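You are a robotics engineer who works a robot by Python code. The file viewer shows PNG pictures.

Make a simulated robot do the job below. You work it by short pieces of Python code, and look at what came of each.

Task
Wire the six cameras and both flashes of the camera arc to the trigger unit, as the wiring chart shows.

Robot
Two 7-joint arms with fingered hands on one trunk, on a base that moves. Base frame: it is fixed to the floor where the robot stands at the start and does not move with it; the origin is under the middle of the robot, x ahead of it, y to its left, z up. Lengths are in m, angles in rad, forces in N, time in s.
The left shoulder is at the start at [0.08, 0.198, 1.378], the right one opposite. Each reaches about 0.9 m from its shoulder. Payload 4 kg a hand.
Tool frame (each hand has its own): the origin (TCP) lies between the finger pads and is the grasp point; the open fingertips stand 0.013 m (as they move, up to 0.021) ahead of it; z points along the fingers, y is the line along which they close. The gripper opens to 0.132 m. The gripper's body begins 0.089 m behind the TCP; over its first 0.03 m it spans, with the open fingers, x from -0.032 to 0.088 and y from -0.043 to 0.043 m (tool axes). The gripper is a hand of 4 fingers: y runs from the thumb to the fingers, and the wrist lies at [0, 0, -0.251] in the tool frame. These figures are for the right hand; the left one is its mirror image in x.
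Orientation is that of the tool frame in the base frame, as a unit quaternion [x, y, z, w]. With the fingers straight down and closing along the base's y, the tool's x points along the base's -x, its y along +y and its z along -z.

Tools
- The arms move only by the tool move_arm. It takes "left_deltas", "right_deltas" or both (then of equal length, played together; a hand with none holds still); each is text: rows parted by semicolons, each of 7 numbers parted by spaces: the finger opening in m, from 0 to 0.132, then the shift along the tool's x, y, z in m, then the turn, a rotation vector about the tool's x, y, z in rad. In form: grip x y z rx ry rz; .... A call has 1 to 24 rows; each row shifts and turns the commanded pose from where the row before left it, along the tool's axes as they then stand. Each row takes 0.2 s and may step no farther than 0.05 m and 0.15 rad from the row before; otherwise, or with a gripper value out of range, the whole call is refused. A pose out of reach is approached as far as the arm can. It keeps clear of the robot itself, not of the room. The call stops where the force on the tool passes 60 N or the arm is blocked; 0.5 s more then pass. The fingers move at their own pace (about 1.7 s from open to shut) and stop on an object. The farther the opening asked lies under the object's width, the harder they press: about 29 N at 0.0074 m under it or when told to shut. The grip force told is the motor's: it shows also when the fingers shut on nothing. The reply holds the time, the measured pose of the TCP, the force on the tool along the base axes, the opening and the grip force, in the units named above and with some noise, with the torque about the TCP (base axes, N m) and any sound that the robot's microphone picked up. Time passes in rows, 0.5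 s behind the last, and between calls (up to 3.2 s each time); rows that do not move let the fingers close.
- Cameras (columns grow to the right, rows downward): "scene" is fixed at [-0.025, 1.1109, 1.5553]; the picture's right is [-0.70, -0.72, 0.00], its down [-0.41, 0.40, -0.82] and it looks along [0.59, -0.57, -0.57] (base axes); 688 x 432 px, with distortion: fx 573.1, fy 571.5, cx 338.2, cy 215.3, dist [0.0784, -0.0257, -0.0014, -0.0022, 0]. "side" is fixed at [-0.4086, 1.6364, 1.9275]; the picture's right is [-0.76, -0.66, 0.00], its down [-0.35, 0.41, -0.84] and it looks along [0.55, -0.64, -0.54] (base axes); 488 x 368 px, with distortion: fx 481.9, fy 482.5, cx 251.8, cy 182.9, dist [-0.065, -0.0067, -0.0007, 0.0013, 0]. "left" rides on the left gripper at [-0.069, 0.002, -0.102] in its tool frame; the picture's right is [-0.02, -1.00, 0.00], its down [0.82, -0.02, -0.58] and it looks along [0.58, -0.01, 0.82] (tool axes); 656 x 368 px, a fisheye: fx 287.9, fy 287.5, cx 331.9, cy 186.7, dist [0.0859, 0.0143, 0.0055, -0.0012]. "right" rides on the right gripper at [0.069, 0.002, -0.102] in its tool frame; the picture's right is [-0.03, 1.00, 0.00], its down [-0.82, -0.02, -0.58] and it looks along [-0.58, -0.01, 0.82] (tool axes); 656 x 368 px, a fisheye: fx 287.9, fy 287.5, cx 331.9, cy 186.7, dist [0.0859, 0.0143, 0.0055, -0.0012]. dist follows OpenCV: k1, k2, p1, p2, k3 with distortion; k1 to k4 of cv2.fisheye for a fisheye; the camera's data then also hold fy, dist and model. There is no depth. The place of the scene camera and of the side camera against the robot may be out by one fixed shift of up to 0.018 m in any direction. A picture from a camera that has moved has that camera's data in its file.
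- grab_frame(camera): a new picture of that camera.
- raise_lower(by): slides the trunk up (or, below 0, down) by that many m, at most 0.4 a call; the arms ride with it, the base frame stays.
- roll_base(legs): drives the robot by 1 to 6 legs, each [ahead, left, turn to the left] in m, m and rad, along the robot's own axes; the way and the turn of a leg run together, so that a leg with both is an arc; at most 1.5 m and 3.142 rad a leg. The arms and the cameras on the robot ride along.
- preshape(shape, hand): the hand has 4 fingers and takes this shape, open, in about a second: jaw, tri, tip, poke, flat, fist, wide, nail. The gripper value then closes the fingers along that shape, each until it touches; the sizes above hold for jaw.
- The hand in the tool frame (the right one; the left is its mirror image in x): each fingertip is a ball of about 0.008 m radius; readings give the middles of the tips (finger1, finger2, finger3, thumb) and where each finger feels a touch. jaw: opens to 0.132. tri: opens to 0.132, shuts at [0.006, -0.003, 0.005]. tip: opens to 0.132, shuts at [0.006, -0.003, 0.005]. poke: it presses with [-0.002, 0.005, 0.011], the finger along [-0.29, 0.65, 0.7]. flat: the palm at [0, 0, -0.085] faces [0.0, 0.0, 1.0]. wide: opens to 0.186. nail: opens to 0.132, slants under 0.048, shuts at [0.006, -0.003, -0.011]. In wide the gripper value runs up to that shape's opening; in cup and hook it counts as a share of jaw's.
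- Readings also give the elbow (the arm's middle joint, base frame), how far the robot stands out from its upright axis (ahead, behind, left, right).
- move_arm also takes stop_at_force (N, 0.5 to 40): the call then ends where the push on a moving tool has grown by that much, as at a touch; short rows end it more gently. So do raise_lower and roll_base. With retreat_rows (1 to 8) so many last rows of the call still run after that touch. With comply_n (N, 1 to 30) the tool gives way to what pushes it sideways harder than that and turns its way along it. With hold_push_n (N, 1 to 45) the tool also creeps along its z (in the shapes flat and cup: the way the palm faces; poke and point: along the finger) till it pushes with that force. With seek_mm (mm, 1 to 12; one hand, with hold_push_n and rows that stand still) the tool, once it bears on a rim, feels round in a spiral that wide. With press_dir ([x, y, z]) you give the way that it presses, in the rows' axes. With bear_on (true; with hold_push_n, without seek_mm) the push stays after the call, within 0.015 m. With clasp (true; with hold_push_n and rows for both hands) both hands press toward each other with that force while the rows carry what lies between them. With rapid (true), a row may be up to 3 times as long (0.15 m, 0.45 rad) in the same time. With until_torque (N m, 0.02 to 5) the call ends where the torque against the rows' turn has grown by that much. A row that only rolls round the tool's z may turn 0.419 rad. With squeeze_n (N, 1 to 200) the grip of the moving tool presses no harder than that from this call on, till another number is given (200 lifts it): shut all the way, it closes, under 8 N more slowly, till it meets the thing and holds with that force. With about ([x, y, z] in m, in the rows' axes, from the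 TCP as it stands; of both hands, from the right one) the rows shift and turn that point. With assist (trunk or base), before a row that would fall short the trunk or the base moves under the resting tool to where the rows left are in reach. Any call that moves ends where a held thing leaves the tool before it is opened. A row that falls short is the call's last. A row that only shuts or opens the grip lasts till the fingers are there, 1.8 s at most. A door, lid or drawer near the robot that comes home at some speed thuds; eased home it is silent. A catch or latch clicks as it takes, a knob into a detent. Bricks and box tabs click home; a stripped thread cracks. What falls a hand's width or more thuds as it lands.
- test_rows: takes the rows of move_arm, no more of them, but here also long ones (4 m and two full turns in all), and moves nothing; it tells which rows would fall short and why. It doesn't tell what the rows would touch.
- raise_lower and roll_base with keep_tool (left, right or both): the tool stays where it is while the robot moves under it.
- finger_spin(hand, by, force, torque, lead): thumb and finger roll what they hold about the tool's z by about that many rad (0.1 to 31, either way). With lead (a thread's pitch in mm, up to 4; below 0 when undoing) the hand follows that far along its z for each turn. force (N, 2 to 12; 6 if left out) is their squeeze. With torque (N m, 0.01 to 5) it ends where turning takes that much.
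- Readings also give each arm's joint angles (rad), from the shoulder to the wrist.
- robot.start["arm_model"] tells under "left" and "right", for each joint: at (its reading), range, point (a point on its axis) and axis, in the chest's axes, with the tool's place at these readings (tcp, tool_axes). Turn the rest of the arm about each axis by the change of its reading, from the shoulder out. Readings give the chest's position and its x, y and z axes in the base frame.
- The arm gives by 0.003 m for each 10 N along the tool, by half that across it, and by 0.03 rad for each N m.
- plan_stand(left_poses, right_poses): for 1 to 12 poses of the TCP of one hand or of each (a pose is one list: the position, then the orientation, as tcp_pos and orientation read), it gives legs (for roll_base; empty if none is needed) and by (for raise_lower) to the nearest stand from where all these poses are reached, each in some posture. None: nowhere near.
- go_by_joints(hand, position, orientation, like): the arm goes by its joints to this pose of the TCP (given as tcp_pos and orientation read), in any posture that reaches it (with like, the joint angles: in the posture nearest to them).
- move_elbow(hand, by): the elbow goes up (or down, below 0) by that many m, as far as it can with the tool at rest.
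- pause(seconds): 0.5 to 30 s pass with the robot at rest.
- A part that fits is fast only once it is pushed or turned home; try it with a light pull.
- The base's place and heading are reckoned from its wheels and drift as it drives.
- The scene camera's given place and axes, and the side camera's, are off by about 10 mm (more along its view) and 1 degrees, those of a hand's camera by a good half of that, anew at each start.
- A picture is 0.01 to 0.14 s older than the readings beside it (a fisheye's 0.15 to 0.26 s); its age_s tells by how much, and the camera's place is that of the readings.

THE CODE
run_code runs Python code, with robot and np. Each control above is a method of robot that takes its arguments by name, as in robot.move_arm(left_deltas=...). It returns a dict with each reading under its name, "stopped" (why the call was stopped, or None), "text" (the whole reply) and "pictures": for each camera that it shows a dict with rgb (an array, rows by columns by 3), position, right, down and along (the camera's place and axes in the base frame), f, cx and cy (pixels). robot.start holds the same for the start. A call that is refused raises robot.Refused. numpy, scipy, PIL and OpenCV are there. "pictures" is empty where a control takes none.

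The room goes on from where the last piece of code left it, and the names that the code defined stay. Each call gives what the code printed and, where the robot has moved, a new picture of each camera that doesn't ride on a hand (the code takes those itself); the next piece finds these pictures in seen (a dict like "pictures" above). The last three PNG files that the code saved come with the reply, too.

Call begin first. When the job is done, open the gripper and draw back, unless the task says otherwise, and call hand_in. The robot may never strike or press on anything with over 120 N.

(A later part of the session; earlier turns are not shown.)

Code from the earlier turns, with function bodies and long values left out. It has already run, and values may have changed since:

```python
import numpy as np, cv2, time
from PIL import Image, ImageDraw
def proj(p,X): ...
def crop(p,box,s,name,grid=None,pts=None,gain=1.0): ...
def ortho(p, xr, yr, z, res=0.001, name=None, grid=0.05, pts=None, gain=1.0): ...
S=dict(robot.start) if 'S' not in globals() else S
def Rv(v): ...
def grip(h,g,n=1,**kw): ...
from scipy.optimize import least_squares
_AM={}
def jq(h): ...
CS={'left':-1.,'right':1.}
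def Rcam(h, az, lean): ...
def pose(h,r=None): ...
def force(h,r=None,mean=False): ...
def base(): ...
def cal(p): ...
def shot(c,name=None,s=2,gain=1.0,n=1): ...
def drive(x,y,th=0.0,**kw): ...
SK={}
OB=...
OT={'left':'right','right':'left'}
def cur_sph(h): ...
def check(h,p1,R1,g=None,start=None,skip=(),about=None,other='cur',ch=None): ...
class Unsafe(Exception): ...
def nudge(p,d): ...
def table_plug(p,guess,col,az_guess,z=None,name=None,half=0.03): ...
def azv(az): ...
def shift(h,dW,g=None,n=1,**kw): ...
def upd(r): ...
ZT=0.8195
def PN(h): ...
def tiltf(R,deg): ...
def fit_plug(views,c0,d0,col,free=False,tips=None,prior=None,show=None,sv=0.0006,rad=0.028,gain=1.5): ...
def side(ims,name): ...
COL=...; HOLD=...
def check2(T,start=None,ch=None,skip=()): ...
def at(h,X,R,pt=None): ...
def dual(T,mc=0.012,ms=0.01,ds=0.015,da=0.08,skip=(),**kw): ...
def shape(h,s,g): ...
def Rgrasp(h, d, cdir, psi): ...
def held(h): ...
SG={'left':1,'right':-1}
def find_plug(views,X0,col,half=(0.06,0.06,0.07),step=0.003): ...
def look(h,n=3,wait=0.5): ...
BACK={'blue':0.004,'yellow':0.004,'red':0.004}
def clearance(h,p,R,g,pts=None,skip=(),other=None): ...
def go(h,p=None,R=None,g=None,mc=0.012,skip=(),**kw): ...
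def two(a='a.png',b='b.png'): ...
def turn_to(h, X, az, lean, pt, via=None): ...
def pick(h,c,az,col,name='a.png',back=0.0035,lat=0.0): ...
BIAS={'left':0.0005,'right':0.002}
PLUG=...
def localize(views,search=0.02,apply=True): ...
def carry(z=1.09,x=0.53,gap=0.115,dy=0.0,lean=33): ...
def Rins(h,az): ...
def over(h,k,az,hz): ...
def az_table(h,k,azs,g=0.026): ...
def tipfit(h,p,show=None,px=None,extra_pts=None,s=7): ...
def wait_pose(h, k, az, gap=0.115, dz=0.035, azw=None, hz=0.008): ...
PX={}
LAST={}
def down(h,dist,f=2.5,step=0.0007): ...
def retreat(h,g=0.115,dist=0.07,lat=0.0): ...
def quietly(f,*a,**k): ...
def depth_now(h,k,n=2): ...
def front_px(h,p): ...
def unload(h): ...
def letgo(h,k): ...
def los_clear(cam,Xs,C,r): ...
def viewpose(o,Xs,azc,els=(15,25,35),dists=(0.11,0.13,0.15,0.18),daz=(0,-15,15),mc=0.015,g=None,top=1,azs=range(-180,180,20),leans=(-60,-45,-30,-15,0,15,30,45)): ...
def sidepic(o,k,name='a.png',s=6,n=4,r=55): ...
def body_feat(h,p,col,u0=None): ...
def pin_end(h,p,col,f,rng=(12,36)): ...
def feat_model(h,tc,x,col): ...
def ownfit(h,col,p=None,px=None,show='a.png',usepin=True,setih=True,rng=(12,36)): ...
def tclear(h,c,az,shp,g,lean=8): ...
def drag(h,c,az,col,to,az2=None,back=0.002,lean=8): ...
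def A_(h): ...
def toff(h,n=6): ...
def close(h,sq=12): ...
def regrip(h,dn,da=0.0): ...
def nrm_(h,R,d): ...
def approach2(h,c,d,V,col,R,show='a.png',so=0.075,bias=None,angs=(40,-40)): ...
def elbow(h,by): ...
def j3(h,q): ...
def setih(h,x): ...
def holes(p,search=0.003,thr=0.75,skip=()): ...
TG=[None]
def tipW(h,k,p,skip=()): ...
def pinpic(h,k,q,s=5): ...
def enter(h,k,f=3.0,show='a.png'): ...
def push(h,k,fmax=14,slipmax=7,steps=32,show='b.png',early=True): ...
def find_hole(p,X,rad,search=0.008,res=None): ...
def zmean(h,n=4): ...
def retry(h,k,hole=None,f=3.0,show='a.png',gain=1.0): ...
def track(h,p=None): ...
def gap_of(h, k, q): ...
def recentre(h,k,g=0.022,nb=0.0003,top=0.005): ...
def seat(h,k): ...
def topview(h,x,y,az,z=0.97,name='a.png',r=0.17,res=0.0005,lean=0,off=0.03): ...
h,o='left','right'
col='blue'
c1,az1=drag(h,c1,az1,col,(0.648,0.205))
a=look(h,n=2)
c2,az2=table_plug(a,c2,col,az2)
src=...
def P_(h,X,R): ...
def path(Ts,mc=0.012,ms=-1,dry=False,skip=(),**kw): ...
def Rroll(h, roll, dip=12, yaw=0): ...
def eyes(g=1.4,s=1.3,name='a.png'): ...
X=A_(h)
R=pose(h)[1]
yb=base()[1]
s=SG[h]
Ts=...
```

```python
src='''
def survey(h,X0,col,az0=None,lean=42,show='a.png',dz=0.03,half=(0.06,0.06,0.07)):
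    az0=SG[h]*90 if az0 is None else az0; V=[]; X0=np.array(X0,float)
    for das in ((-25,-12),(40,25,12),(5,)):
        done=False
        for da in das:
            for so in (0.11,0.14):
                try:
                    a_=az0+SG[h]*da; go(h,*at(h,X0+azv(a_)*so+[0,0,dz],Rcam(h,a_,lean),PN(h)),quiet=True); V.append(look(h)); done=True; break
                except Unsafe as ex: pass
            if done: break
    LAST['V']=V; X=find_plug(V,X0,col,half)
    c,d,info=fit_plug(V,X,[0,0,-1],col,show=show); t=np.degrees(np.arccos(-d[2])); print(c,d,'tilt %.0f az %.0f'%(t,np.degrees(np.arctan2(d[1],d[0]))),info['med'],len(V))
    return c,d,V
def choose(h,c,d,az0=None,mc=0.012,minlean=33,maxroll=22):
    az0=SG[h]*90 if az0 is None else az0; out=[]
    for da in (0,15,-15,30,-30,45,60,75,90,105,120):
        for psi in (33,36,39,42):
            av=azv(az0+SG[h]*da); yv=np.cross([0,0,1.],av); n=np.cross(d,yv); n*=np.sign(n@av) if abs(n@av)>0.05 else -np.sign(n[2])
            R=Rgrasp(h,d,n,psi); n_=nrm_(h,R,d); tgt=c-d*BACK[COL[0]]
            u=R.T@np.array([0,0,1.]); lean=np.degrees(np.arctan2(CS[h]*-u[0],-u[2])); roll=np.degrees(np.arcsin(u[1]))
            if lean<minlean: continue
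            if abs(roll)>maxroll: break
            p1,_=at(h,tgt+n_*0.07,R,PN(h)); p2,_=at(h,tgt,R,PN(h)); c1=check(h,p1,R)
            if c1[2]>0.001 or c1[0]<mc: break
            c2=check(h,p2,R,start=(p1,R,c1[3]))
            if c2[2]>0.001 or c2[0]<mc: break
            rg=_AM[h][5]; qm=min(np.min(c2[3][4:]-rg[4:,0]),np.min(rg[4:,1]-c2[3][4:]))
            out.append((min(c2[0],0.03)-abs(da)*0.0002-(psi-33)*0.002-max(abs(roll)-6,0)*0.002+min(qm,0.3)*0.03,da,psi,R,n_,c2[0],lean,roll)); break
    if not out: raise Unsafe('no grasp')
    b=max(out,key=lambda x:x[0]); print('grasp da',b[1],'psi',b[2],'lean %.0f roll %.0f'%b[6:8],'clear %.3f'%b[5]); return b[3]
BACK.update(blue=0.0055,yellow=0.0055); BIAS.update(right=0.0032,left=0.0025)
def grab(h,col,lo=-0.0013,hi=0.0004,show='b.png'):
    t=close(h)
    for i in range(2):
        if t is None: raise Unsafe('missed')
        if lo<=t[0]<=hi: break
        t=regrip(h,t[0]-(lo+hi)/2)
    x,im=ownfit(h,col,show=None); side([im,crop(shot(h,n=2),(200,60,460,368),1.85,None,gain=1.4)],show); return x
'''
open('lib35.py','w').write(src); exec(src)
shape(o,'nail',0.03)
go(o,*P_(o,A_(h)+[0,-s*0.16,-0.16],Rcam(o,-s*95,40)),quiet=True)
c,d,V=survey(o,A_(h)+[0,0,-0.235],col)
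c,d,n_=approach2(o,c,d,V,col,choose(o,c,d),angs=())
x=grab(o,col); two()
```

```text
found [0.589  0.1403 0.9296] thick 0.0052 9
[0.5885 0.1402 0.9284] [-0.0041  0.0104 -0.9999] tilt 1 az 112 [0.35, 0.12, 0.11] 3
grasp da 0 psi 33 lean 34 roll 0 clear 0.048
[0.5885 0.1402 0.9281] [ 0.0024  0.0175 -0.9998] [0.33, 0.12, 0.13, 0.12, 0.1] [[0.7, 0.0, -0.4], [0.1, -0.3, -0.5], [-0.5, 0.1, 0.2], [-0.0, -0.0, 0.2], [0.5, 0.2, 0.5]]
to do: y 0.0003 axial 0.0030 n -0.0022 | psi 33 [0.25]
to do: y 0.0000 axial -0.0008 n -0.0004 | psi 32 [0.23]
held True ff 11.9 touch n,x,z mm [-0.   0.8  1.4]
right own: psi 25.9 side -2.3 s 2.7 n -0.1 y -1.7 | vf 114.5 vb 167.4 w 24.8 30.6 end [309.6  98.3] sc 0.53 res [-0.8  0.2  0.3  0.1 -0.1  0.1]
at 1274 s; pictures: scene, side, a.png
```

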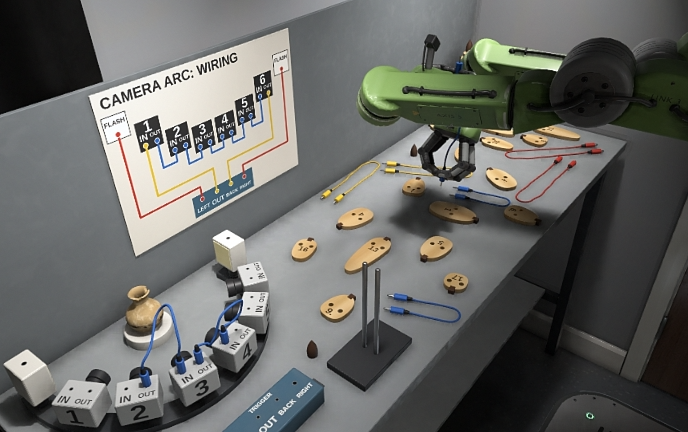

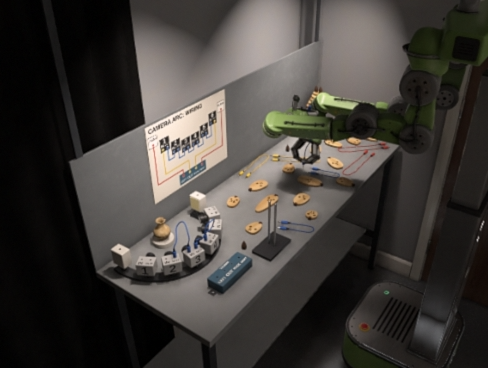

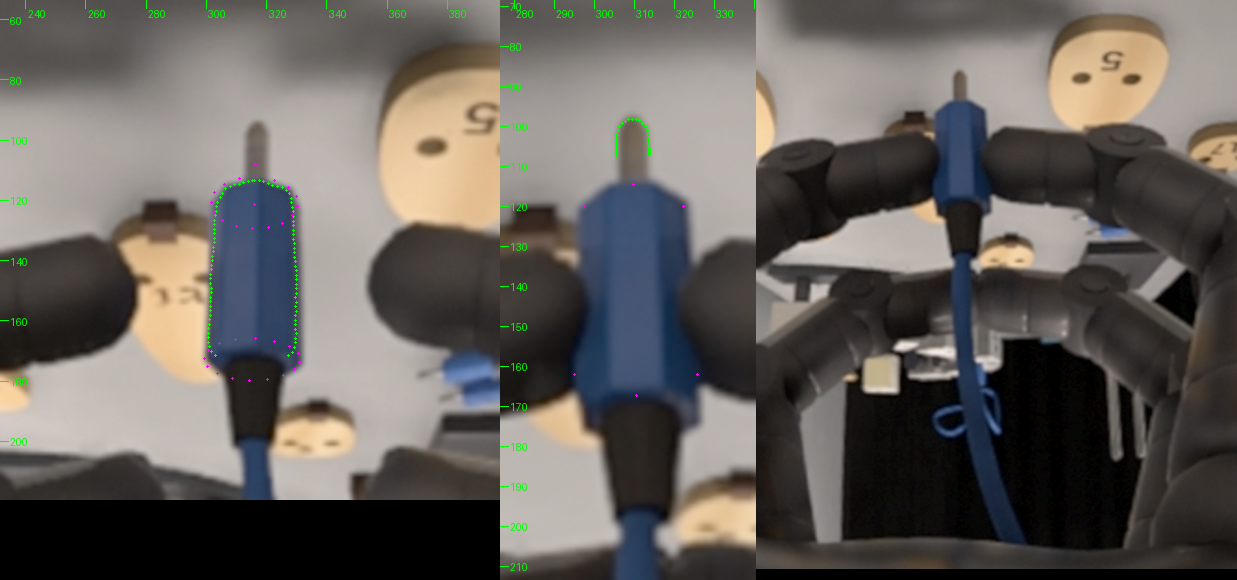

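```python
def swap_path(h,x=0.585,zc=1.07,y=None):
    o=OT[h]; s=SG[h]; y=base()[1]+s*0.04 if y is None else y; Ro=lambda l:tiltf(Rcam(o,-s*90,l),4)
    return [{h:P_(h,[x-0.01,y+s*0.03,zc+0.05],Rroll(h,30)),o:P_(o,[x+0.03,y-s*0.04,zc-0.11],Ro(38))},
            {h:P_(h,[x-0.025,y+s*0.025,zc+0.02],Rroll(h,60)),o:P_(o,[x+0.05,y-s*0.065,zc-0.06],Ro(42))},
            {h:P_(h,[x-0.035,y+s*0.02,zc-0.005],Rroll(h,90)),o:P_(o,[x+0.06,y-s*0.07,zc-0.01],Ro(45))},
            {h:P_(h,[x-0.025,y+s*0.015,zc-0.035],Rroll(h,135)),o:P_(o,[x+0.05,y-s*0.06,zc+0.04],Ro(45))},
            {h:P_(h,[x-0.005,y+s*0.01,zc-0.05],Rroll(h,180,dip=10)),o:P_(o,[x+0.01,y-s*0.055,zc+0.06],Ro(45))}]
Ts=swap_path(h); path(Ts,dry=True)
def span(T,h):
    o=OT[h]; B=T[o][0]+T[o][1]@(PN(o)+[-CS[o]*0.036,0,-0.009]); r=T[h][0]+T[h][1]@(PN(h)+[-CS[h]*0.018,0,0]); return np.linalg.norm(B-r)
print([round(span(T,h),3) for T in Ts])
```

```text
0 [0.0583, 'other', 0.0002, -0.0511] {'left': array([ 0.24, -0.04,  1.32,  0.16,  2.12, -2.23,  0.08]), 'right': array([-0.13,  0.06,  0.8 ,  0.83,  1.23, -1.84, -2.43])}
1 [0.0595, 'other', 0.0002, -0.0008] {'left': array([ 0.23, -0.08,  1.2 ,  0.32,  2.11, -2.22, -0.44]), 'right': array([-0.05,  0.11,  0.86,  0.78,  1.38, -1.98, -2.38])}
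2 [0.0496, 'other', 0.0001, 0.0211] {'left': array([ 0.22, -0.1 ,  1.09,  0.48,  2.11, -2.21, -0.95]), 'right': array([-0.02,  0.14,  0.94,  0.75,  1.49, -2.08, -2.29])}
3 [0.0447, 'other', 0.0001, 0.0103] {'left': array([ 0.2 , -0.03,  0.88,  0.63,  2.11, -2.18, -1.73]), 'right': array([-0.04,  0.1 ,  1.08,  0.76,  1.56, -2.18, -2.13])}
4 [0.0608, 'other', 0.0001, 0.0039] {'left': array([ 0.19,  0.07,  0.68,  0.73,  2.13, -2.17, -2.52]), 'right': array([-0.05, -0.09,  1.24,  0.86,  1.62, -2.26, -2.02])}
[np.float64(0.129), np.float64(0.1), np.float64(0.106), np.float64(0.124), np.float64(0.132)]
at 1274 s; pictures: none, as the robot has not moved
```

```python
path(Ts); eyes(); x,im=ownfit(o,col,show=None)
```

```text
path ok ff 11.8 12.0 True True
right own: psi 25.2 side -3.1 s 1.1 n 0.2 y -1.6 | vf 113.6 vb 170.6 w 27.0 30.5 end [308.7 101.3] sc 0.44 res [ 5.2 -0.3 -0.5  0.6 -0.7  0.3]
at 1287 s; pictures: scene, side, a.png
```

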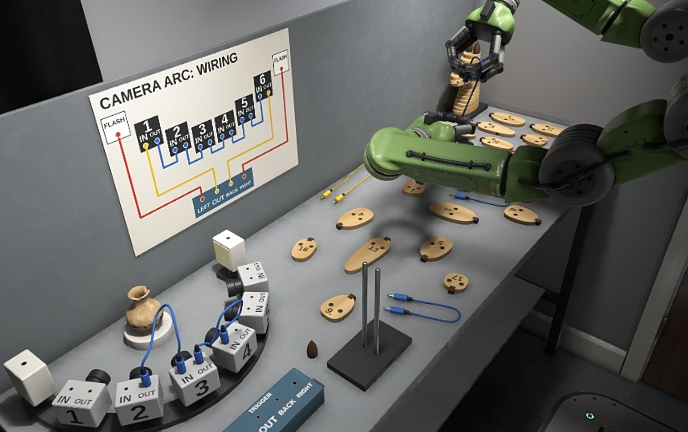

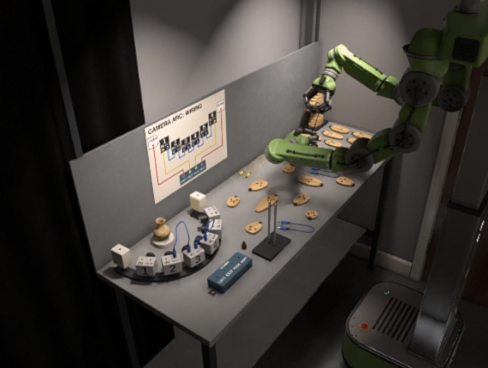

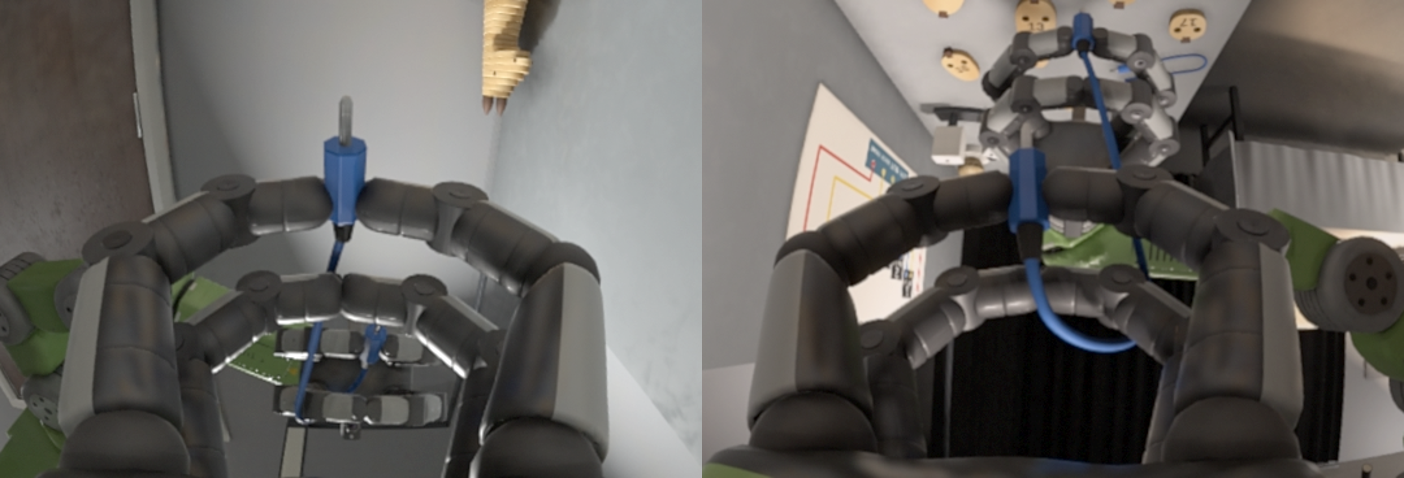

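```python
def let_hang(h):
    assert held(OT[h]) and S[OT[h]+'_finger_force']>4
    X=A_(h); grip(h,0.018); grip(h,0.06); grip(h,0.06,n=2); HOLD[h]=None; p,R=pose(h); go(h,p-R[:,2]*0.08,quiet=True,ds=0.012); grip(h,0.03)
    go(h,*P_(h,X+[0,SG[h]*0.12,0.02],Rcam(h,SG[h]*92,45)),quiet=True); return X
X=let_hang(h)
c,d,V=survey(h,X+[-0.015,-s*0.005,0],col)
```

```text
left err [ 0.0076  0.0013 -0.0001] ang 0.091 F [0.1, 0.1, 0.2] w 0.0297
found [0.5561 0.0987 1.0147] thick 0.0050 8
[0.5554 0.0998 1.0117] [-0.1819  0.0501 -0.982 ] tilt 11 az 165 [0.11, 0.15, 0.14] 3
at 1308 s; pictures: scene, side, a.png
```

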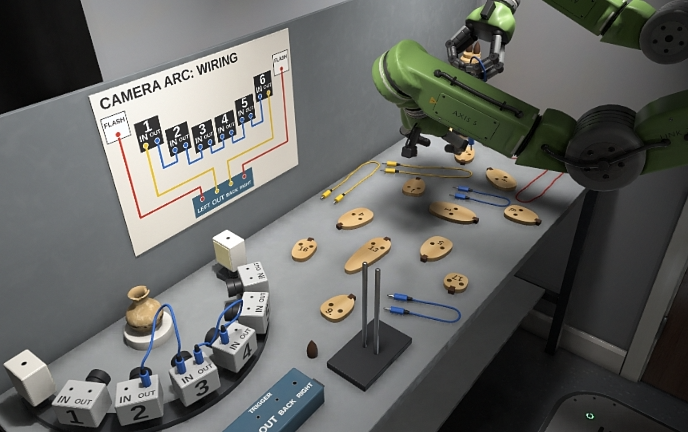

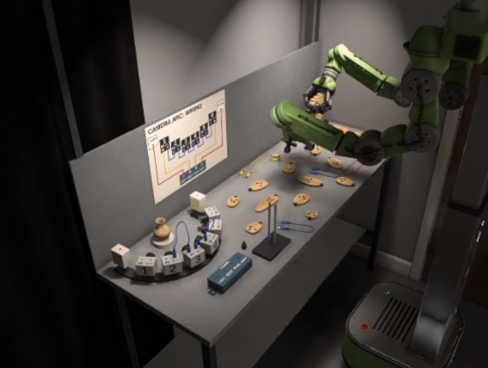

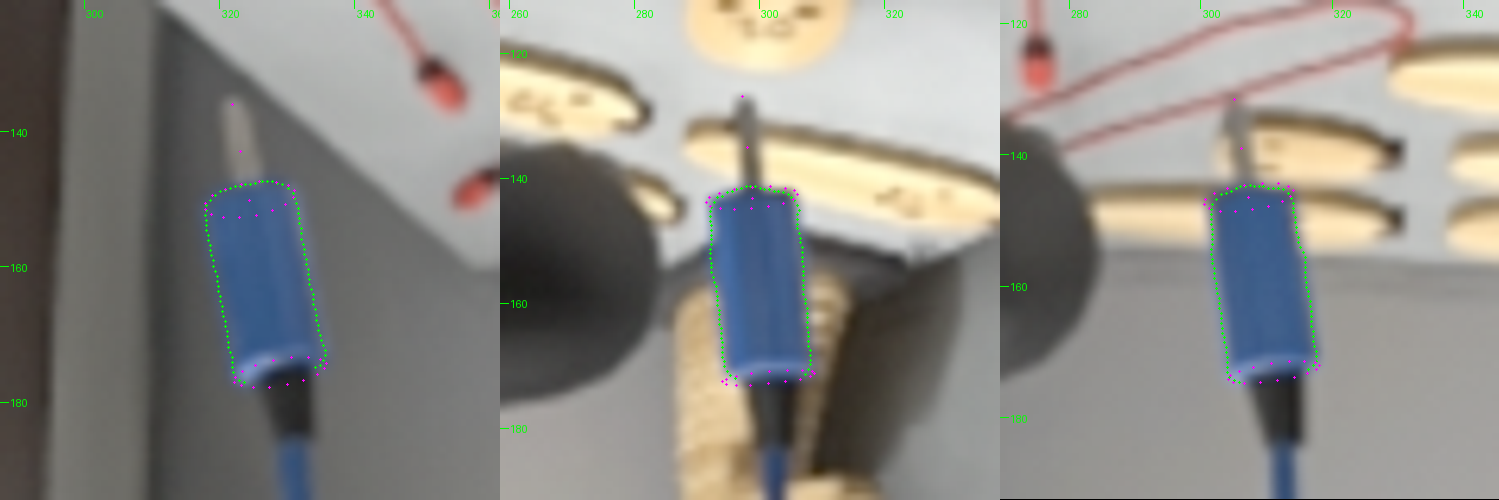

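```python
c,d,n_=approach2(h,c,d,V,col,choose(h,c,d),angs=())
x=grab(h,col); two()
```

```text
grasp da 0 psi 36 lean 33 roll 10 clear 0.019
[0.5556 0.0991 1.0117] [-0.1775  0.0592 -0.9823] [0.1, 0.16, 0.14, 0.16, 0.23] [[0.8, -0.6, 0.4], [0.1, 0.0, 0.3], [-0.3, 0.1, -0.4], [0.5, 0.2, -0.3], [-0.5, 0.2, -0.1]]
to do: y -0.0012 axial 0.0007 n -0.0010 | psi 36 [0.16]
held True ff 11.7 touch n,x,z mm [-0.5  0.5  1.5]
left own: psi 25.7 side -1.4 s 1.8 n -0.6 y -0.8 | vf 117.0 vb 176.3 w 26.5 28.7 end [328.2 105. ] sc 0.46 res [ 7.3 -0.3 -0.4  0.1 -0.3  0.1]
at 1324 s; pictures: scene, side, a.png
```

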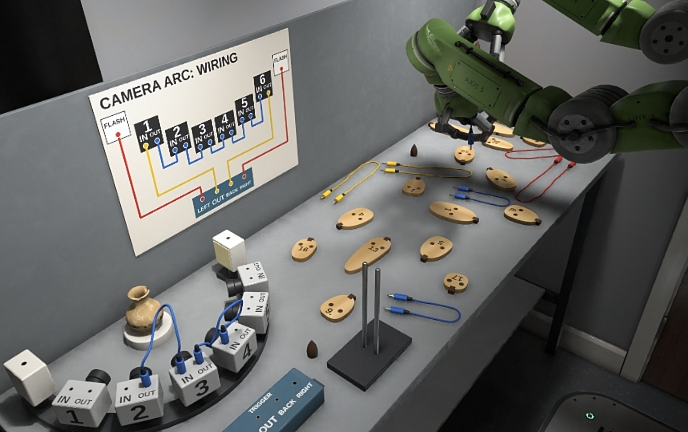

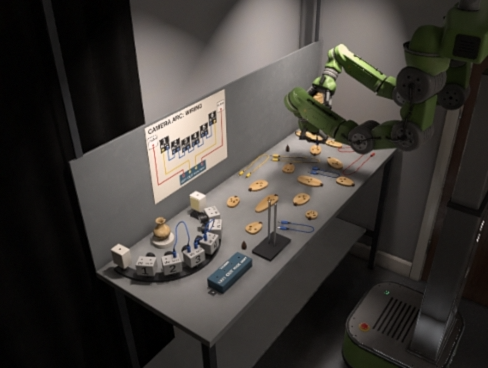

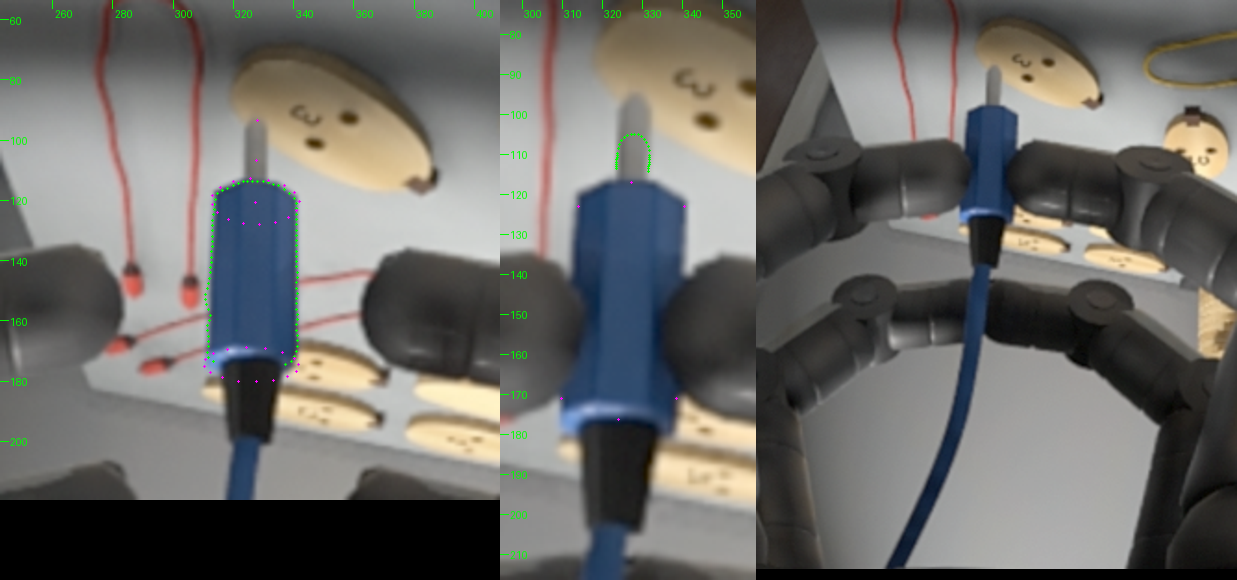

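```python
src=open('lib25.py').read()
old=src[src.index("    p=p or shot(h,n=4)"):src.index("    wn=DIM")]
src=src.replace(old,"    p=p or shot(h,n=4); tc=toolcam(h,p); f=body_feat(h,p,col); end=np.array([f[2],f[0]-22]); W_=[0.]\n").replace("w=1. if usepin else 0.","w=W_[0]")
src=src.replace("    s=least_squares(res,[40,0,4,0,0],loss='soft_l1'); x=s.x;","""    x0=least_squares(res,[40,0,4,0,0],loss='soft_l1').x; pl=f[0]-feat_model(h,tc,x0,col)[2][2,1]+0.6
    end,sc,outl=pin_end(h,p,col,f,(max(9.5,pl-4),pl+4))
    if px is not None: outl=outl-end+px; end=np.array(px,float)
    W_[0]=1. if usepin else 0.; print('(body only psi %.1f)'%x0[0],end=' ')
    s=least_squares(res,x0,loss='soft_l1'); x=s.x;""")
open('lib25.py','w').write(src); exec(src); BACK.update(blue=0.0065,yellow=0.0065)
ownfit(h,col,show=None)
yb=base()[1]
path([{h:P_(h,[0.58,yb+s*0.075,1.06],Rcam(h,s*93,38)),o:P_(o,[0.59,yb-s*0.035,1.11],Rcam(o,-s*93,40))},carry(z=1.10,x=0.54)],ms=0.0)
def arrive(y,x=0.60,z=1.06,yc=None,xb=0.06):
    drive(xb,y); yc=y if yc is None else yc
    path([{hh:P_(hh,[x,yc+SG[hh]*0.058,z],Rcam(hh,SG[hh]*95,28)) for hh in HOLD}],ms=0.0)
    a=look('left'); b=shot('right',n=3); localize([a,b]); return a,b
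a,b=arrive(0.87,x=0.62,yc=0.88)
side([ownfit(hh,col,p=p,show=None)[1] for hh,p in (('left',a),('right',b))]+[crop(q,(100,0,560,368),1.1,None,gain=1.4) for q in (a,b)],'a.png')
az_table('right','2I',range(-170,-80,10)); az_table('left','1O',range(40,120,15))
```

```text
(body only psi 35.3) left own: psi 34.7 side -1.6 s 3.0 n -0.7 y -0.8 | vf 117.0 vb 176.2 w 26.6 28.7 end [328.6  95.9] sc 0.43 res [ 0.3 -0.1 -0.1  0.2 -0.5  0.2]
path ok ff 12.1 12.0 True True
base [ 0.0578  0.8598 -0.0144] None
path ok ff 5.3 11.5 True True
coarse shift [ 0.0055  0.008  -0.    ] score 4.65
holes 10 rms mm 0.83 base [ 0.063   0.868  -0.0146]
(body only psi 60.3) left own: psi 54.4 side 5.8 s 4.7 n -0.3 y 1.8 | vf 96.8 vb 175.9 w 10.8 22.5 end [312.2  79.3] sc 0.20 res [23.9 -0.6 -0.2  0.1 -0.3 -0.2]
(body only psi 34.0) right own: psi 36.4 side -2.0 s 2.6 n -0.2 y -1.7 | vf 112.8 vb 171.2 w 28.0 30.0 end [308.7  90.2] sc 0.67 res [-1.4  0.3  0.3  0.4 -0.5  0.3]
az -170 clear 0.0048 p2O | top 0.0051 cam2 | sight 0.015 | ik 0.0002 q5-7 [ 0.15 -1.11 -0.95]
az -160 clear 0.0082 p2O | top 0.0051 cam2 | sight 0.011 | ik 0.0000 q5-7 [ 0.31 -1.1  -1.24]
az -150 clear 0.0116 p2O | top 0.0054 cam2 | sight 0.007 | ik 0.0000 q5-7 [ 0.48 -1.13 -1.5 ]
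az -140 clear 0.0149 p2O | top 0.0057 cam2 | sight 0.002 | ik 0.0001 q5-7 [ 0.65 -1.19 -1.74]
az -130 clear 0.0168 r3O | top 0.0058 cam2 | sight -0.002 | ik 0.0000 q5-7 [ 0.79 -1.28 -1.95]
az -120 clear 0.0074 r3O | top 0.0058 cam2 | sight -0.004 | ik 0.0000 q5-7 [ 0.92 -1.38 -2.13]
az -110 clear 0.0070 r3O | top 0.0056 cam2 | sight -0.000 | ik 0.0000 q5-7 [ 1.02 -1.48 -2.29]
az -100 clear 0.0115 p2O | top 0.0053 cam2 | sight 0.004 | ik 0.0000 q5-7 [ 1.09 -1.57 -2.44]
az -90 clear 0.0079 p2O | top 0.0051 cam2 | sight 0.009 | ik 0.0000 q5-7 [ 1.14 -1.65 -2.6 ]
az 40 clear 0.0020 panel | top 0.0062 cam1 | sight 0.071 | ik 0.1096 q5-7 [ 1.65 -2.47 -2.96]
az 55 clear 0.0195 FL | top 0.0062 cam1 | sight 0.071 | ik 0.0822 q5-7 [ 1.59 -2.24 -2.96]
az 70 clear 0.0120 FL | top 0.0062 cam1 | sight 0.071 | ik 0.0517 q5-7 [ 1.54 -2.   -2.96]
az 85 clear 0.0092 FL | top 0.0064 cam1 | sight 0.071 | ik 0.0205 q5-7 [ 1.49 -1.76 -2.96]
az 100 clear 0.0132 FL | top 0.0069 cam1 | sight 0.071 | ik 0.0000 q5-7 [ 1.43 -1.54 -2.88]
az 115 clear 0.0171 r2O | top 0.0054 cam2 | sight 0.071 | ik 0.0000 q5-7 [ 1.3  -1.31 -2.69]
at 1333 s; pictures: scene, side, a.png
```

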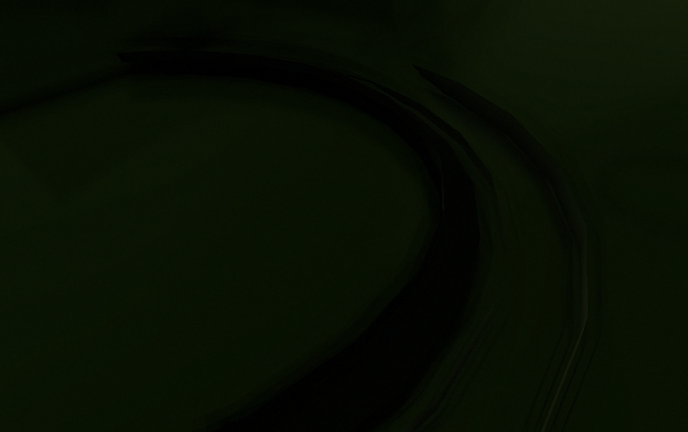

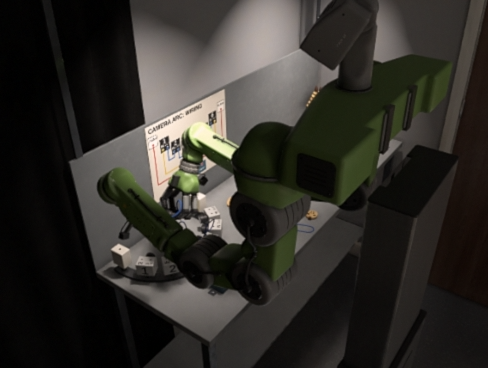

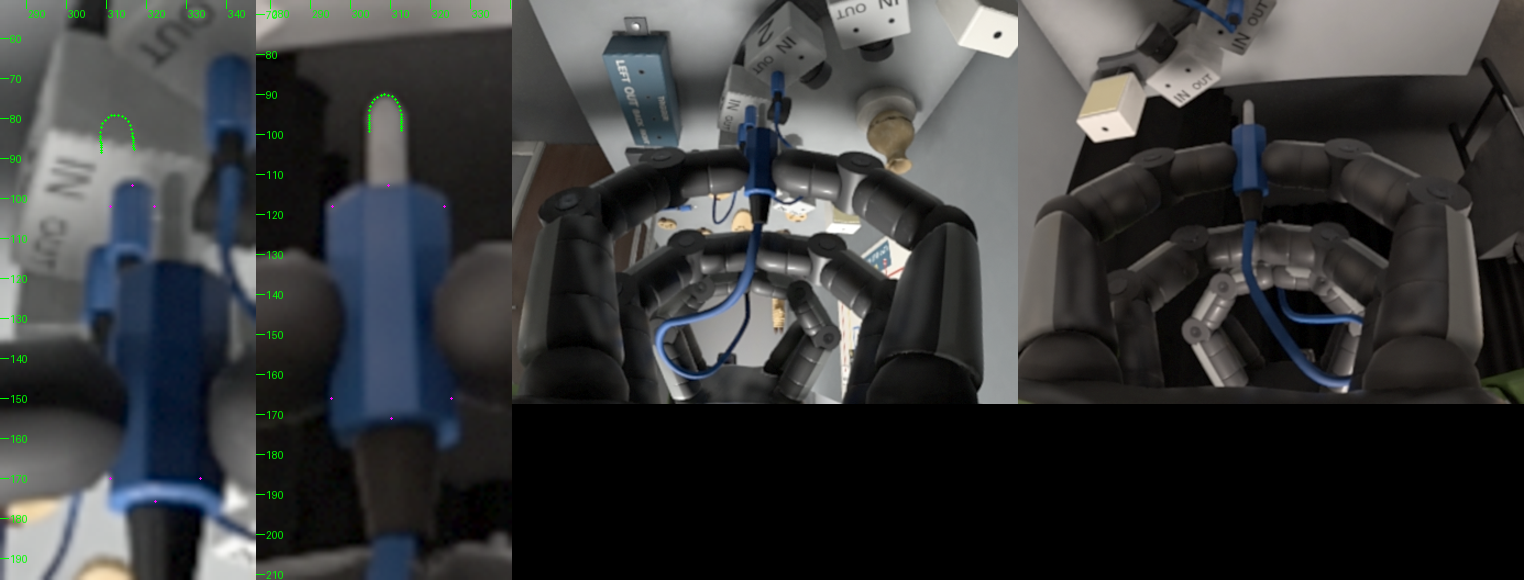

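```python
src=open('lib25.py').read().replace("    if setih: IH[h]","    if abs(s.fun[0])>3.5 or (w1<1 and w2<1): print('   REJECTED'); setih=False\n    if setih: IH[h]")
open('lib25.py','w').write(src); exec(src)
setih('left',[36,-1.6,3.2,-0.7,-0.8]); PX['left']=np.array([328.6,95.0])
az_table('left','1O',range(55,120,15))
h,o='right','left'; k='2I'; az=-150
Ts=[{h:over(h,k,az,hz),o:wait_pose(h,k,az,azw=80,hz=hz,dz=dz,gap=0.12)} for hz,dz in ((0.10,0.01),(0.04,0.03),(0.012,0.04))]
path(Ts,dry=True)
```

```text
az 55 clear 0.0280 FL | top 0.0063 cam1 | sight 0.071 | ik 0.0499 q5-7 [ 1.21 -2.06 -2.96]
az 70 clear 0.0155 FL | top 0.0062 cam1 | sight 0.071 | ik 0.0406 q5-7 [ 1.21 -1.97 -2.81]
az 85 clear 0.0080 FL | top 0.0062 cam1 | sight 0.071 | ik 0.0002 q5-7 [ 1.13 -1.64 -2.85]
az 100 clear 0.0107 FL | top 0.0062 cam1 | sight 0.071 | ik 0.0001 q5-7 [ 1.12 -1.63 -2.52]
az 115 clear 0.0148 r2O | top 0.0062 cam1 | sight 0.071 | ik 0.0000 q5-7 [ 1.02 -1.52 -2.28]
0 [0.0264, 'other', 0.0, 0.0335] {'right': array([-0.33, -0.13,  1.03,  0.96,  0.58, -1.47, -1.34]), 'left': array([ 0.09,  0.53,  0.57,  0.65,  1.46, -2.36, -2.39])}
1 [0.024, 'other', 0.0, 0.0288] {'right': array([-0.33, -0.11,  0.9 ,  0.92,  0.52, -1.29, -1.42]), 'left': array([ 0.09,  0.56,  0.44,  0.66,  1.36, -2.23, -2.52])}
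2 [0.0127, 'r2O', 0.0, 0.0248] {'right': array([-0.33, -0.08,  0.84,  0.89,  0.5 , -1.21, -1.47]), 'left': array([ 0.09,  0.59,  0.37,  0.65,  1.32, -2.17, -2.58])}
at 1333 s; pictures: none, as the robot has not moved
```

```python
path(Ts[:1],ms=0.0); upd(robot.pause(seconds=0.6)); x,im=ownfit(h,col,show=None)
Ts=[{h:over(h,k,az,hz),o:wait_pose(h,k,az,azw=80,hz=hz,dz=dz,gap=0.12)} for hz,dz in ((0.04,0.03),(0.012,0.04))]
path(Ts,ms=0.0,mc=0.008,ds=0.008); p=look(h,n=4); track(h,p)
e=enter(h,k); side([im,Image.open('a.png')],'a.png'); crop(p,(0,0,656,368),1.4,'b.png',gain=1.4)
```

```text
path ok ff 5.7 12.1 True True
(body only psi 33.6) right own: psi 35.4 side -2.4 s 2.2 n -0.2 y -1.6 | vf 113.7 vb 172.1 w 25.7 30.4 end [308.9  91.8] sc 0.52 res [-1.1  0.3  0.3 -0.1  0.3 -0.1]
path ok ff 5.3 12.2 True True
track dvf -0.7 dvb -0.2 PX [308.9  90.8]
tip [-1.8  -0.95 11.59] True 1
tip [-0.11 -0.17  4.05] True 1
down: stopped in row 14 (r F [-0.9 -0.2 -0.2] ff 12.0 True
no holes
now tip [-0.4   0.79 -3.14] pinch [-1.1  2.1 25.5]
at 1347 s; pictures: scene, side, a.png, b.png
```

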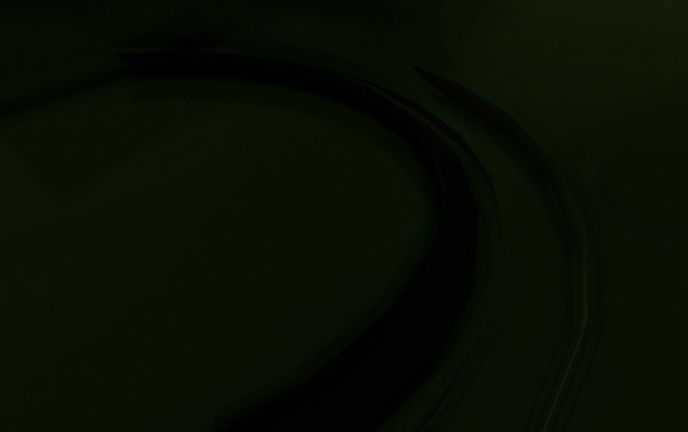

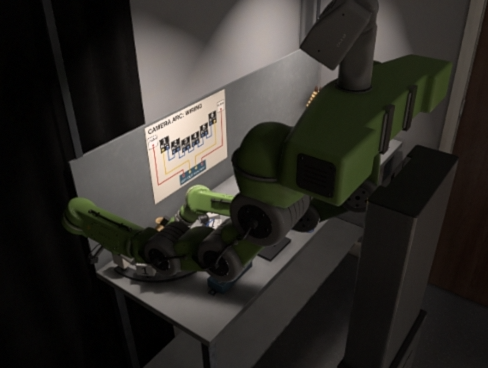

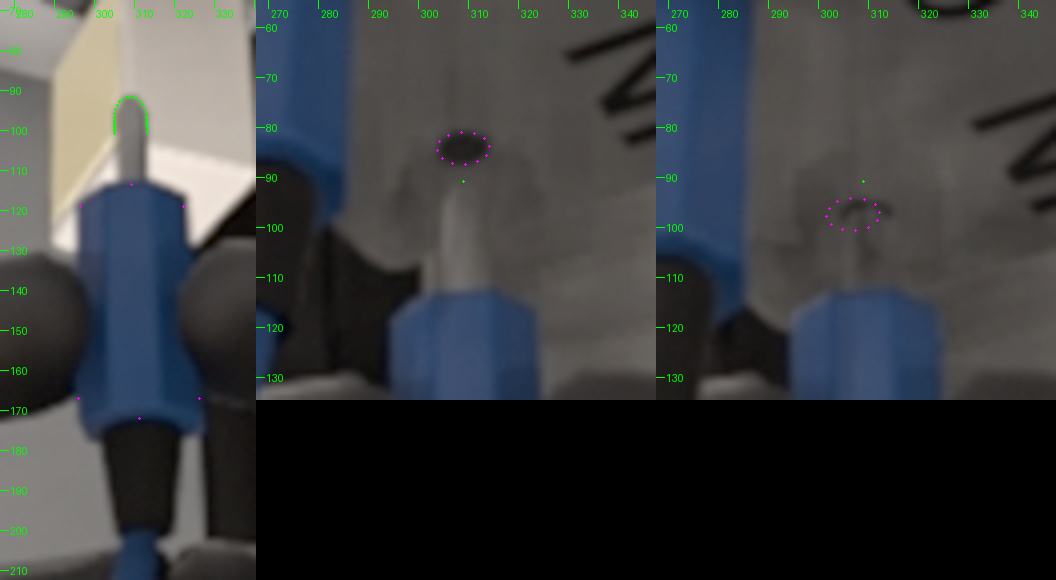

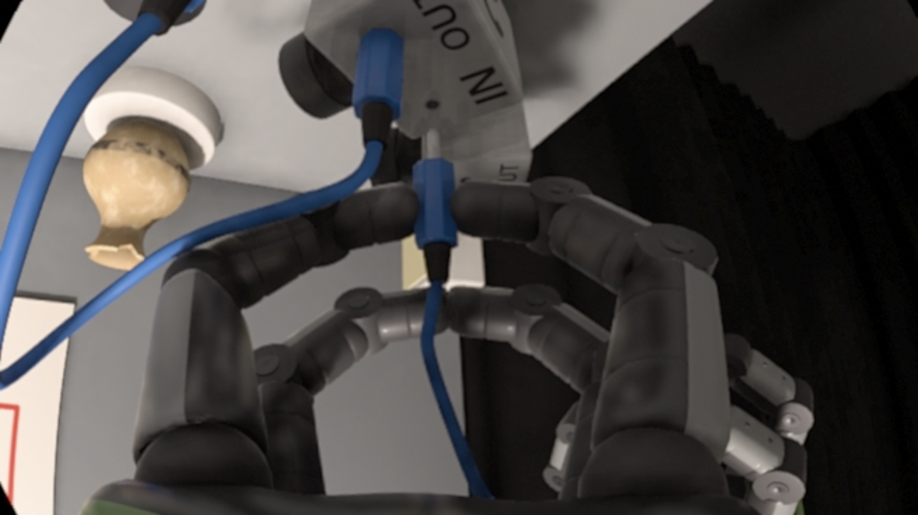

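```python
src='''
NUD={'left':np.zeros(6),'right':np.zeros(6)}
def refine(p,skip=(),verbose=True):
    # camera pose from the sockets that it sees, with the reported pose (plus the last correction) as a prior
    q=cal(p); d0=NUD[p['cam']].copy(); d=d0.copy()
    for s_ in (0.004,0.002):
        H=holes(nudge(q,d),s_,skip=skip); ks=list(H)
        if not ks: return nudge(q,d0),{}
        X=np.array([SK[k] for k in ks]); U=np.array([H[k][0] for k in ks]); w=np.array([1/0.2 if k==TG[0] else 1/0.35 for k in ks])[:,None]
        f=lambda x:np.r_[((proj(nudge(q,x),X)-U)*w).ravel(),(x[:3]-d0[:3])/0.0009,x[3:]/0.003]
        d=least_squares(f,d,loss='soft_l1',x_scale=0.001).x
    e=np.linalg.norm(proj(nudge(q,d),X)-U,axis=1)
    if TG[0] in ks or len(ks)>=3: NUD[p['cam']]=0.5*d0+0.5*d
    if verbose: print(p['cam'],'sees',ks,'err',e.round(2),'nudge',(d*1000).round(1))
    return nudge(q,d),H
def seat(h,k):
    t=toff(h,2); good=abs(t[0])<0.0016; ims=[]; print('touch',np.round(np.array(t)*1000,1))
    snap,why,F=push(h,k,fmax=14 if good else 6.0,slipmax=6.5 if good else 4,early=good)
    if snap and F[2]>10: return True
    if not snap:
        e,q,H,pn=tipW(h,k,shot(h,n=3),skip=(k,)); gap,f=gap_of(h,k,q); print('gap %.1f'%(gap*1000))
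        if gap>0.0085 or why=='early': print('not deep enough'); unload(h); return False
        t,im=recentre(h,k); ims.append(im)
    snap2,why,F=push(h,k,early=False,fmax=16 if not snap else 12,slipmax=9); side(ims+[Image.open('b.png')],'b.png')
    return snap or snap2
'''
open('lib36.py','w').write(src); exec(src)
ok=seat(h,k); print(ok)
if ok:
    print(letgo(h,k)); grip(h,0.045); eyes()
```

```text
touch [0.1 1.  1.3]
['heard: snap']
push 1.8/0.2/-3.1 3.4/0.6/-3.4 4.5/0.8/-5.4 5.6/0.9/-5.6 3.3/0.9/-7.7 5.5/1.3/-7.8 5.7/1.2/-8.0 7.2/1.6/-8.9 8.5/1.9/-8.4 9.0/2.0/-8.6 9.9/2.3/-9.9 10.2/2.6/-10.1 11.7/2.8/-9.0 12.1/3.3/-10.7 8.9/3.7/-13.9* 8.3/3.7/-14.1 9.2/3.9/-14.3 11.7/3.9/-13.6 12.6/4.1/-13.6 | force snap True F [-1.  -1.3 12.6] ff 11.8 [[0.0189, 0.0046, -0.0094], None, None, [0.0194, -0.0071, -0.0093]]
True
None
at 1379 s; pictures: scene, side, b.png, a.png
```

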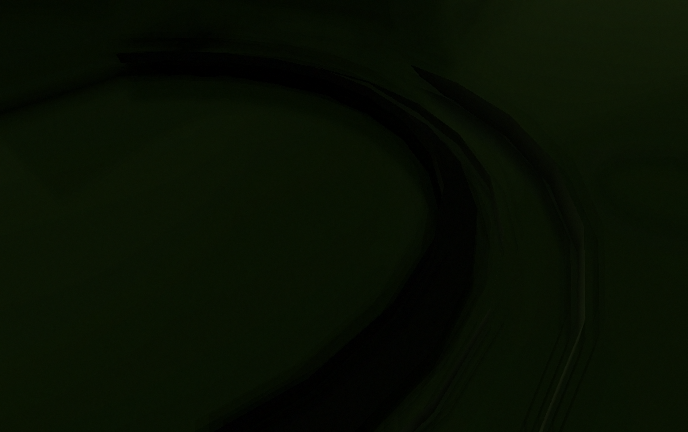

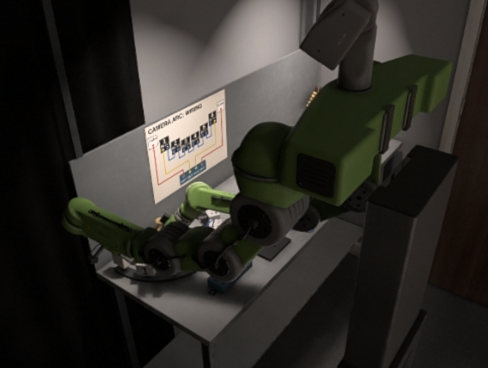

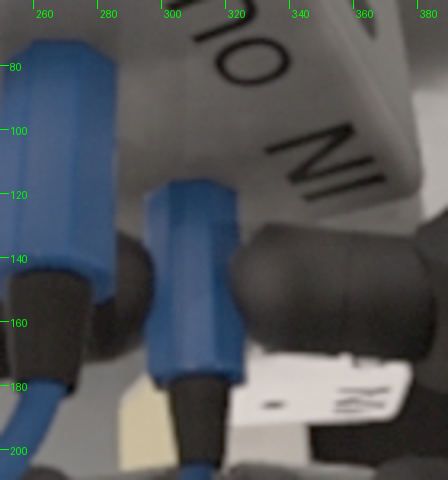

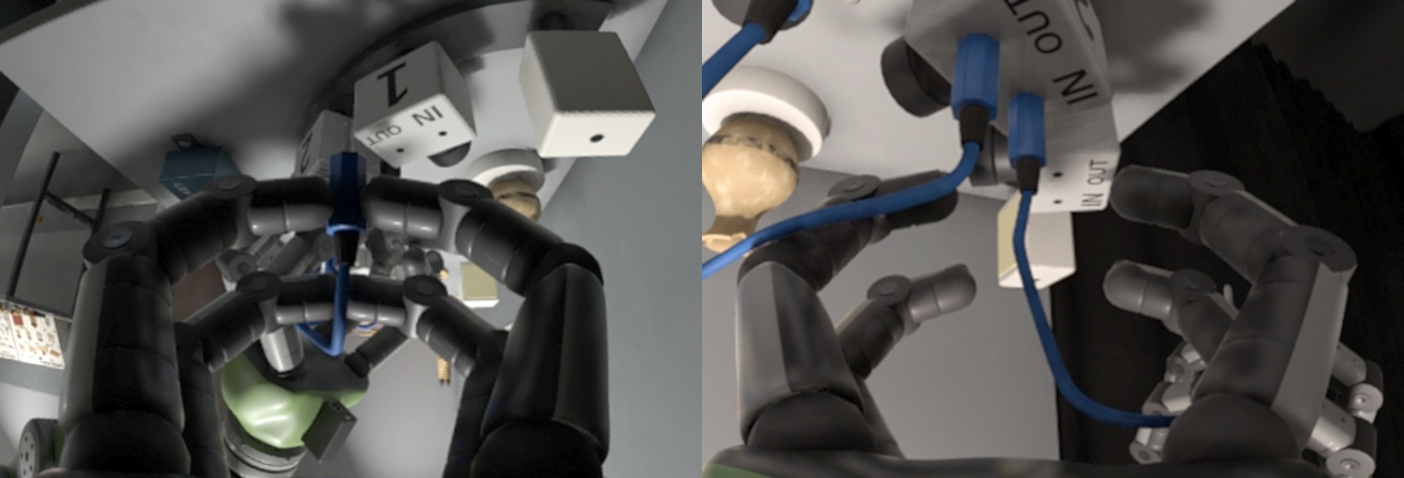

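```python
def retreat(h,g=0.10,back=0.065,up=0.055,lat=0.0):
    p,R=pose(h); cs=R[:,0]*CS[h]; cs[2]=0; cs/=np.linalg.norm(cs); dv=cs*back+[0,0,up]+R[:,1]*lat
    skip=[o for o in OB if o[0]=='r' and o[1:] in PLUG]; c=clearance(h,p,R,g,None,skip=skip,other=cur_sph(OT[h])); k=check(h,p+dv,R,g,skip=skip)
    if min(c[0],k[0])<0.003 or k[2]>0.003: raise Unsafe('cannot retreat '+str((c,k[:3])))
    grip(h,g); r=shift(h,dv,n=16,stop_at_force=2.5); print('retreat',r['stopped'],force(h).round(1),'other ff',S[OT[h]+'_finger_force']); return r['stopped']
retreat(h); eyes()
```

```text
retreat None [ 0.   0.1 -0.3] other ff 5.7
at 1384 s; pictures: scene, side, a.png
```

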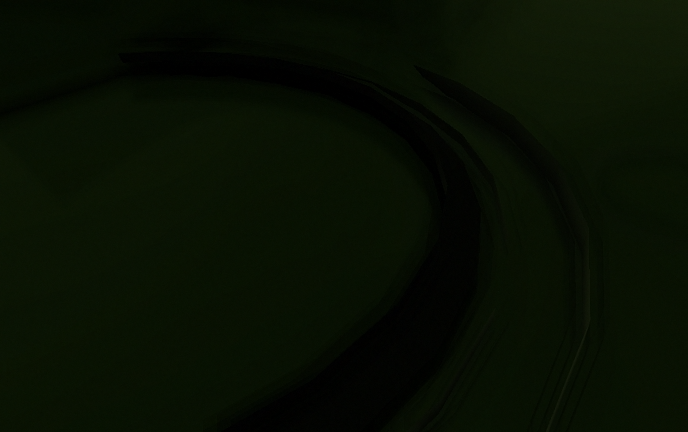

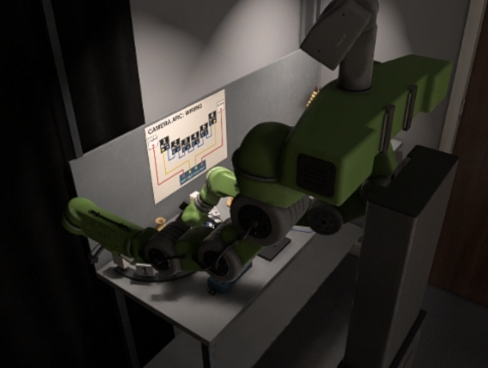

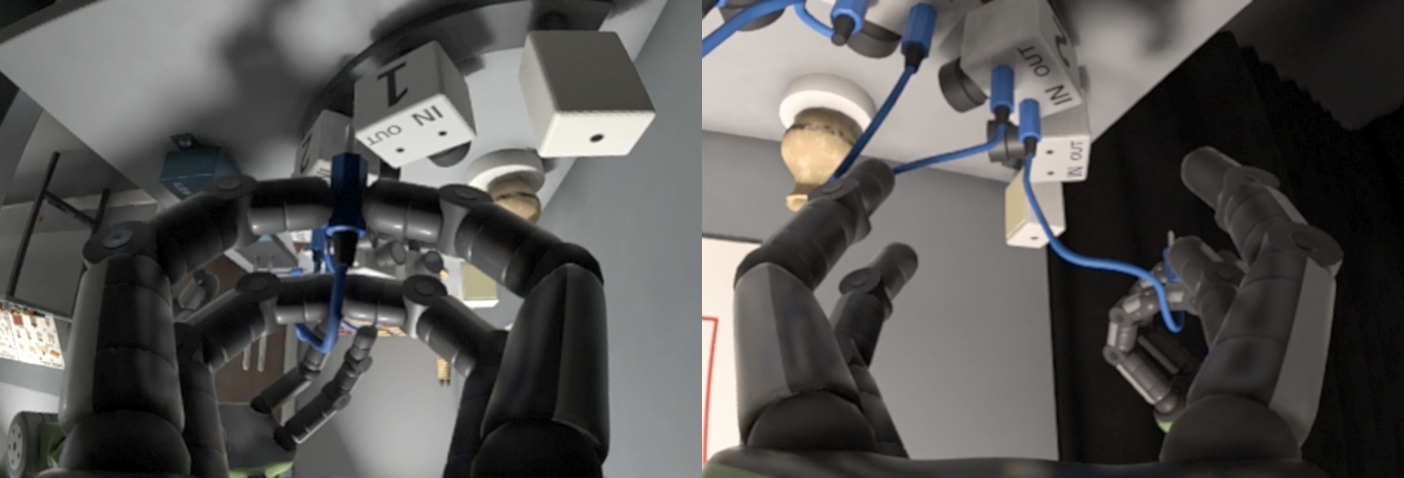

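```python
def second(h,k,az,hz0=0.04,mc=0.007,ms=0.0):
    path([{h:over(h,k,az,hz0)}],ms=ms,mc=mc); p=look(h,n=4); x,im=ownfit(h,col,p=p,show=None)
    path([{h:over(h,k,az,0.012)}],ms=ms,mc=mc,ds=0.008); p=look(h,n=4); x,im2=ownfit(h,col,p=p,show=None,setih=False)
    e=enter(h,k); side([im,im2,Image.open('a.png')],'a.png'); return e
p,R=pose(h); go(h,p+[-0.02,-0.04,0.07],quiet=True)
h,o='left','right'; k='1O'
e=second(h,k,98)
```

```text
path ok ff 5.3 0.0 True False
(body only psi 35.7) left own: psi 36.3 side -2.3 s 3.0 n -0.8 y -0.4 | vf 117.3 vb 176.8 w 24.9 22.9 end [328.6  94.8] sc 0.57 res [-0.2  0.1  0.1 -0.1  0.   0. ]
path ok ff 5.0 0.0 True False
(body only psi 35.7) left own: psi 33.6 side -1.2 s 2.7 n -0.6 y -1.0 | vf 117.2 vb 176.7 w 26.8 23.2 end [328.7  97.2] sc 0.48 res [ 1.2 -0.3 -0.3  0.  -0.1  0.2]
tip [ 0.57  1.64 11.62] True 5
tip [0.49 0.57 4.39] True 4
tip [-0.45  0.07  4.32] True 4
tip [ 0.14 -0.61  4.29] True 4
tip [ 0.13 -0.56  4.29] True 4
tip [-0.28  0.04  4.29] True 4
down: stopped in row 12 (l F [-0.3  0.7  0.8] ff 6.0 True
now tip [-0.47  0.42 -1.66] pinch [-0.9  1.3 27.3]
at 1400 s; pictures: scene, side, a.png
```

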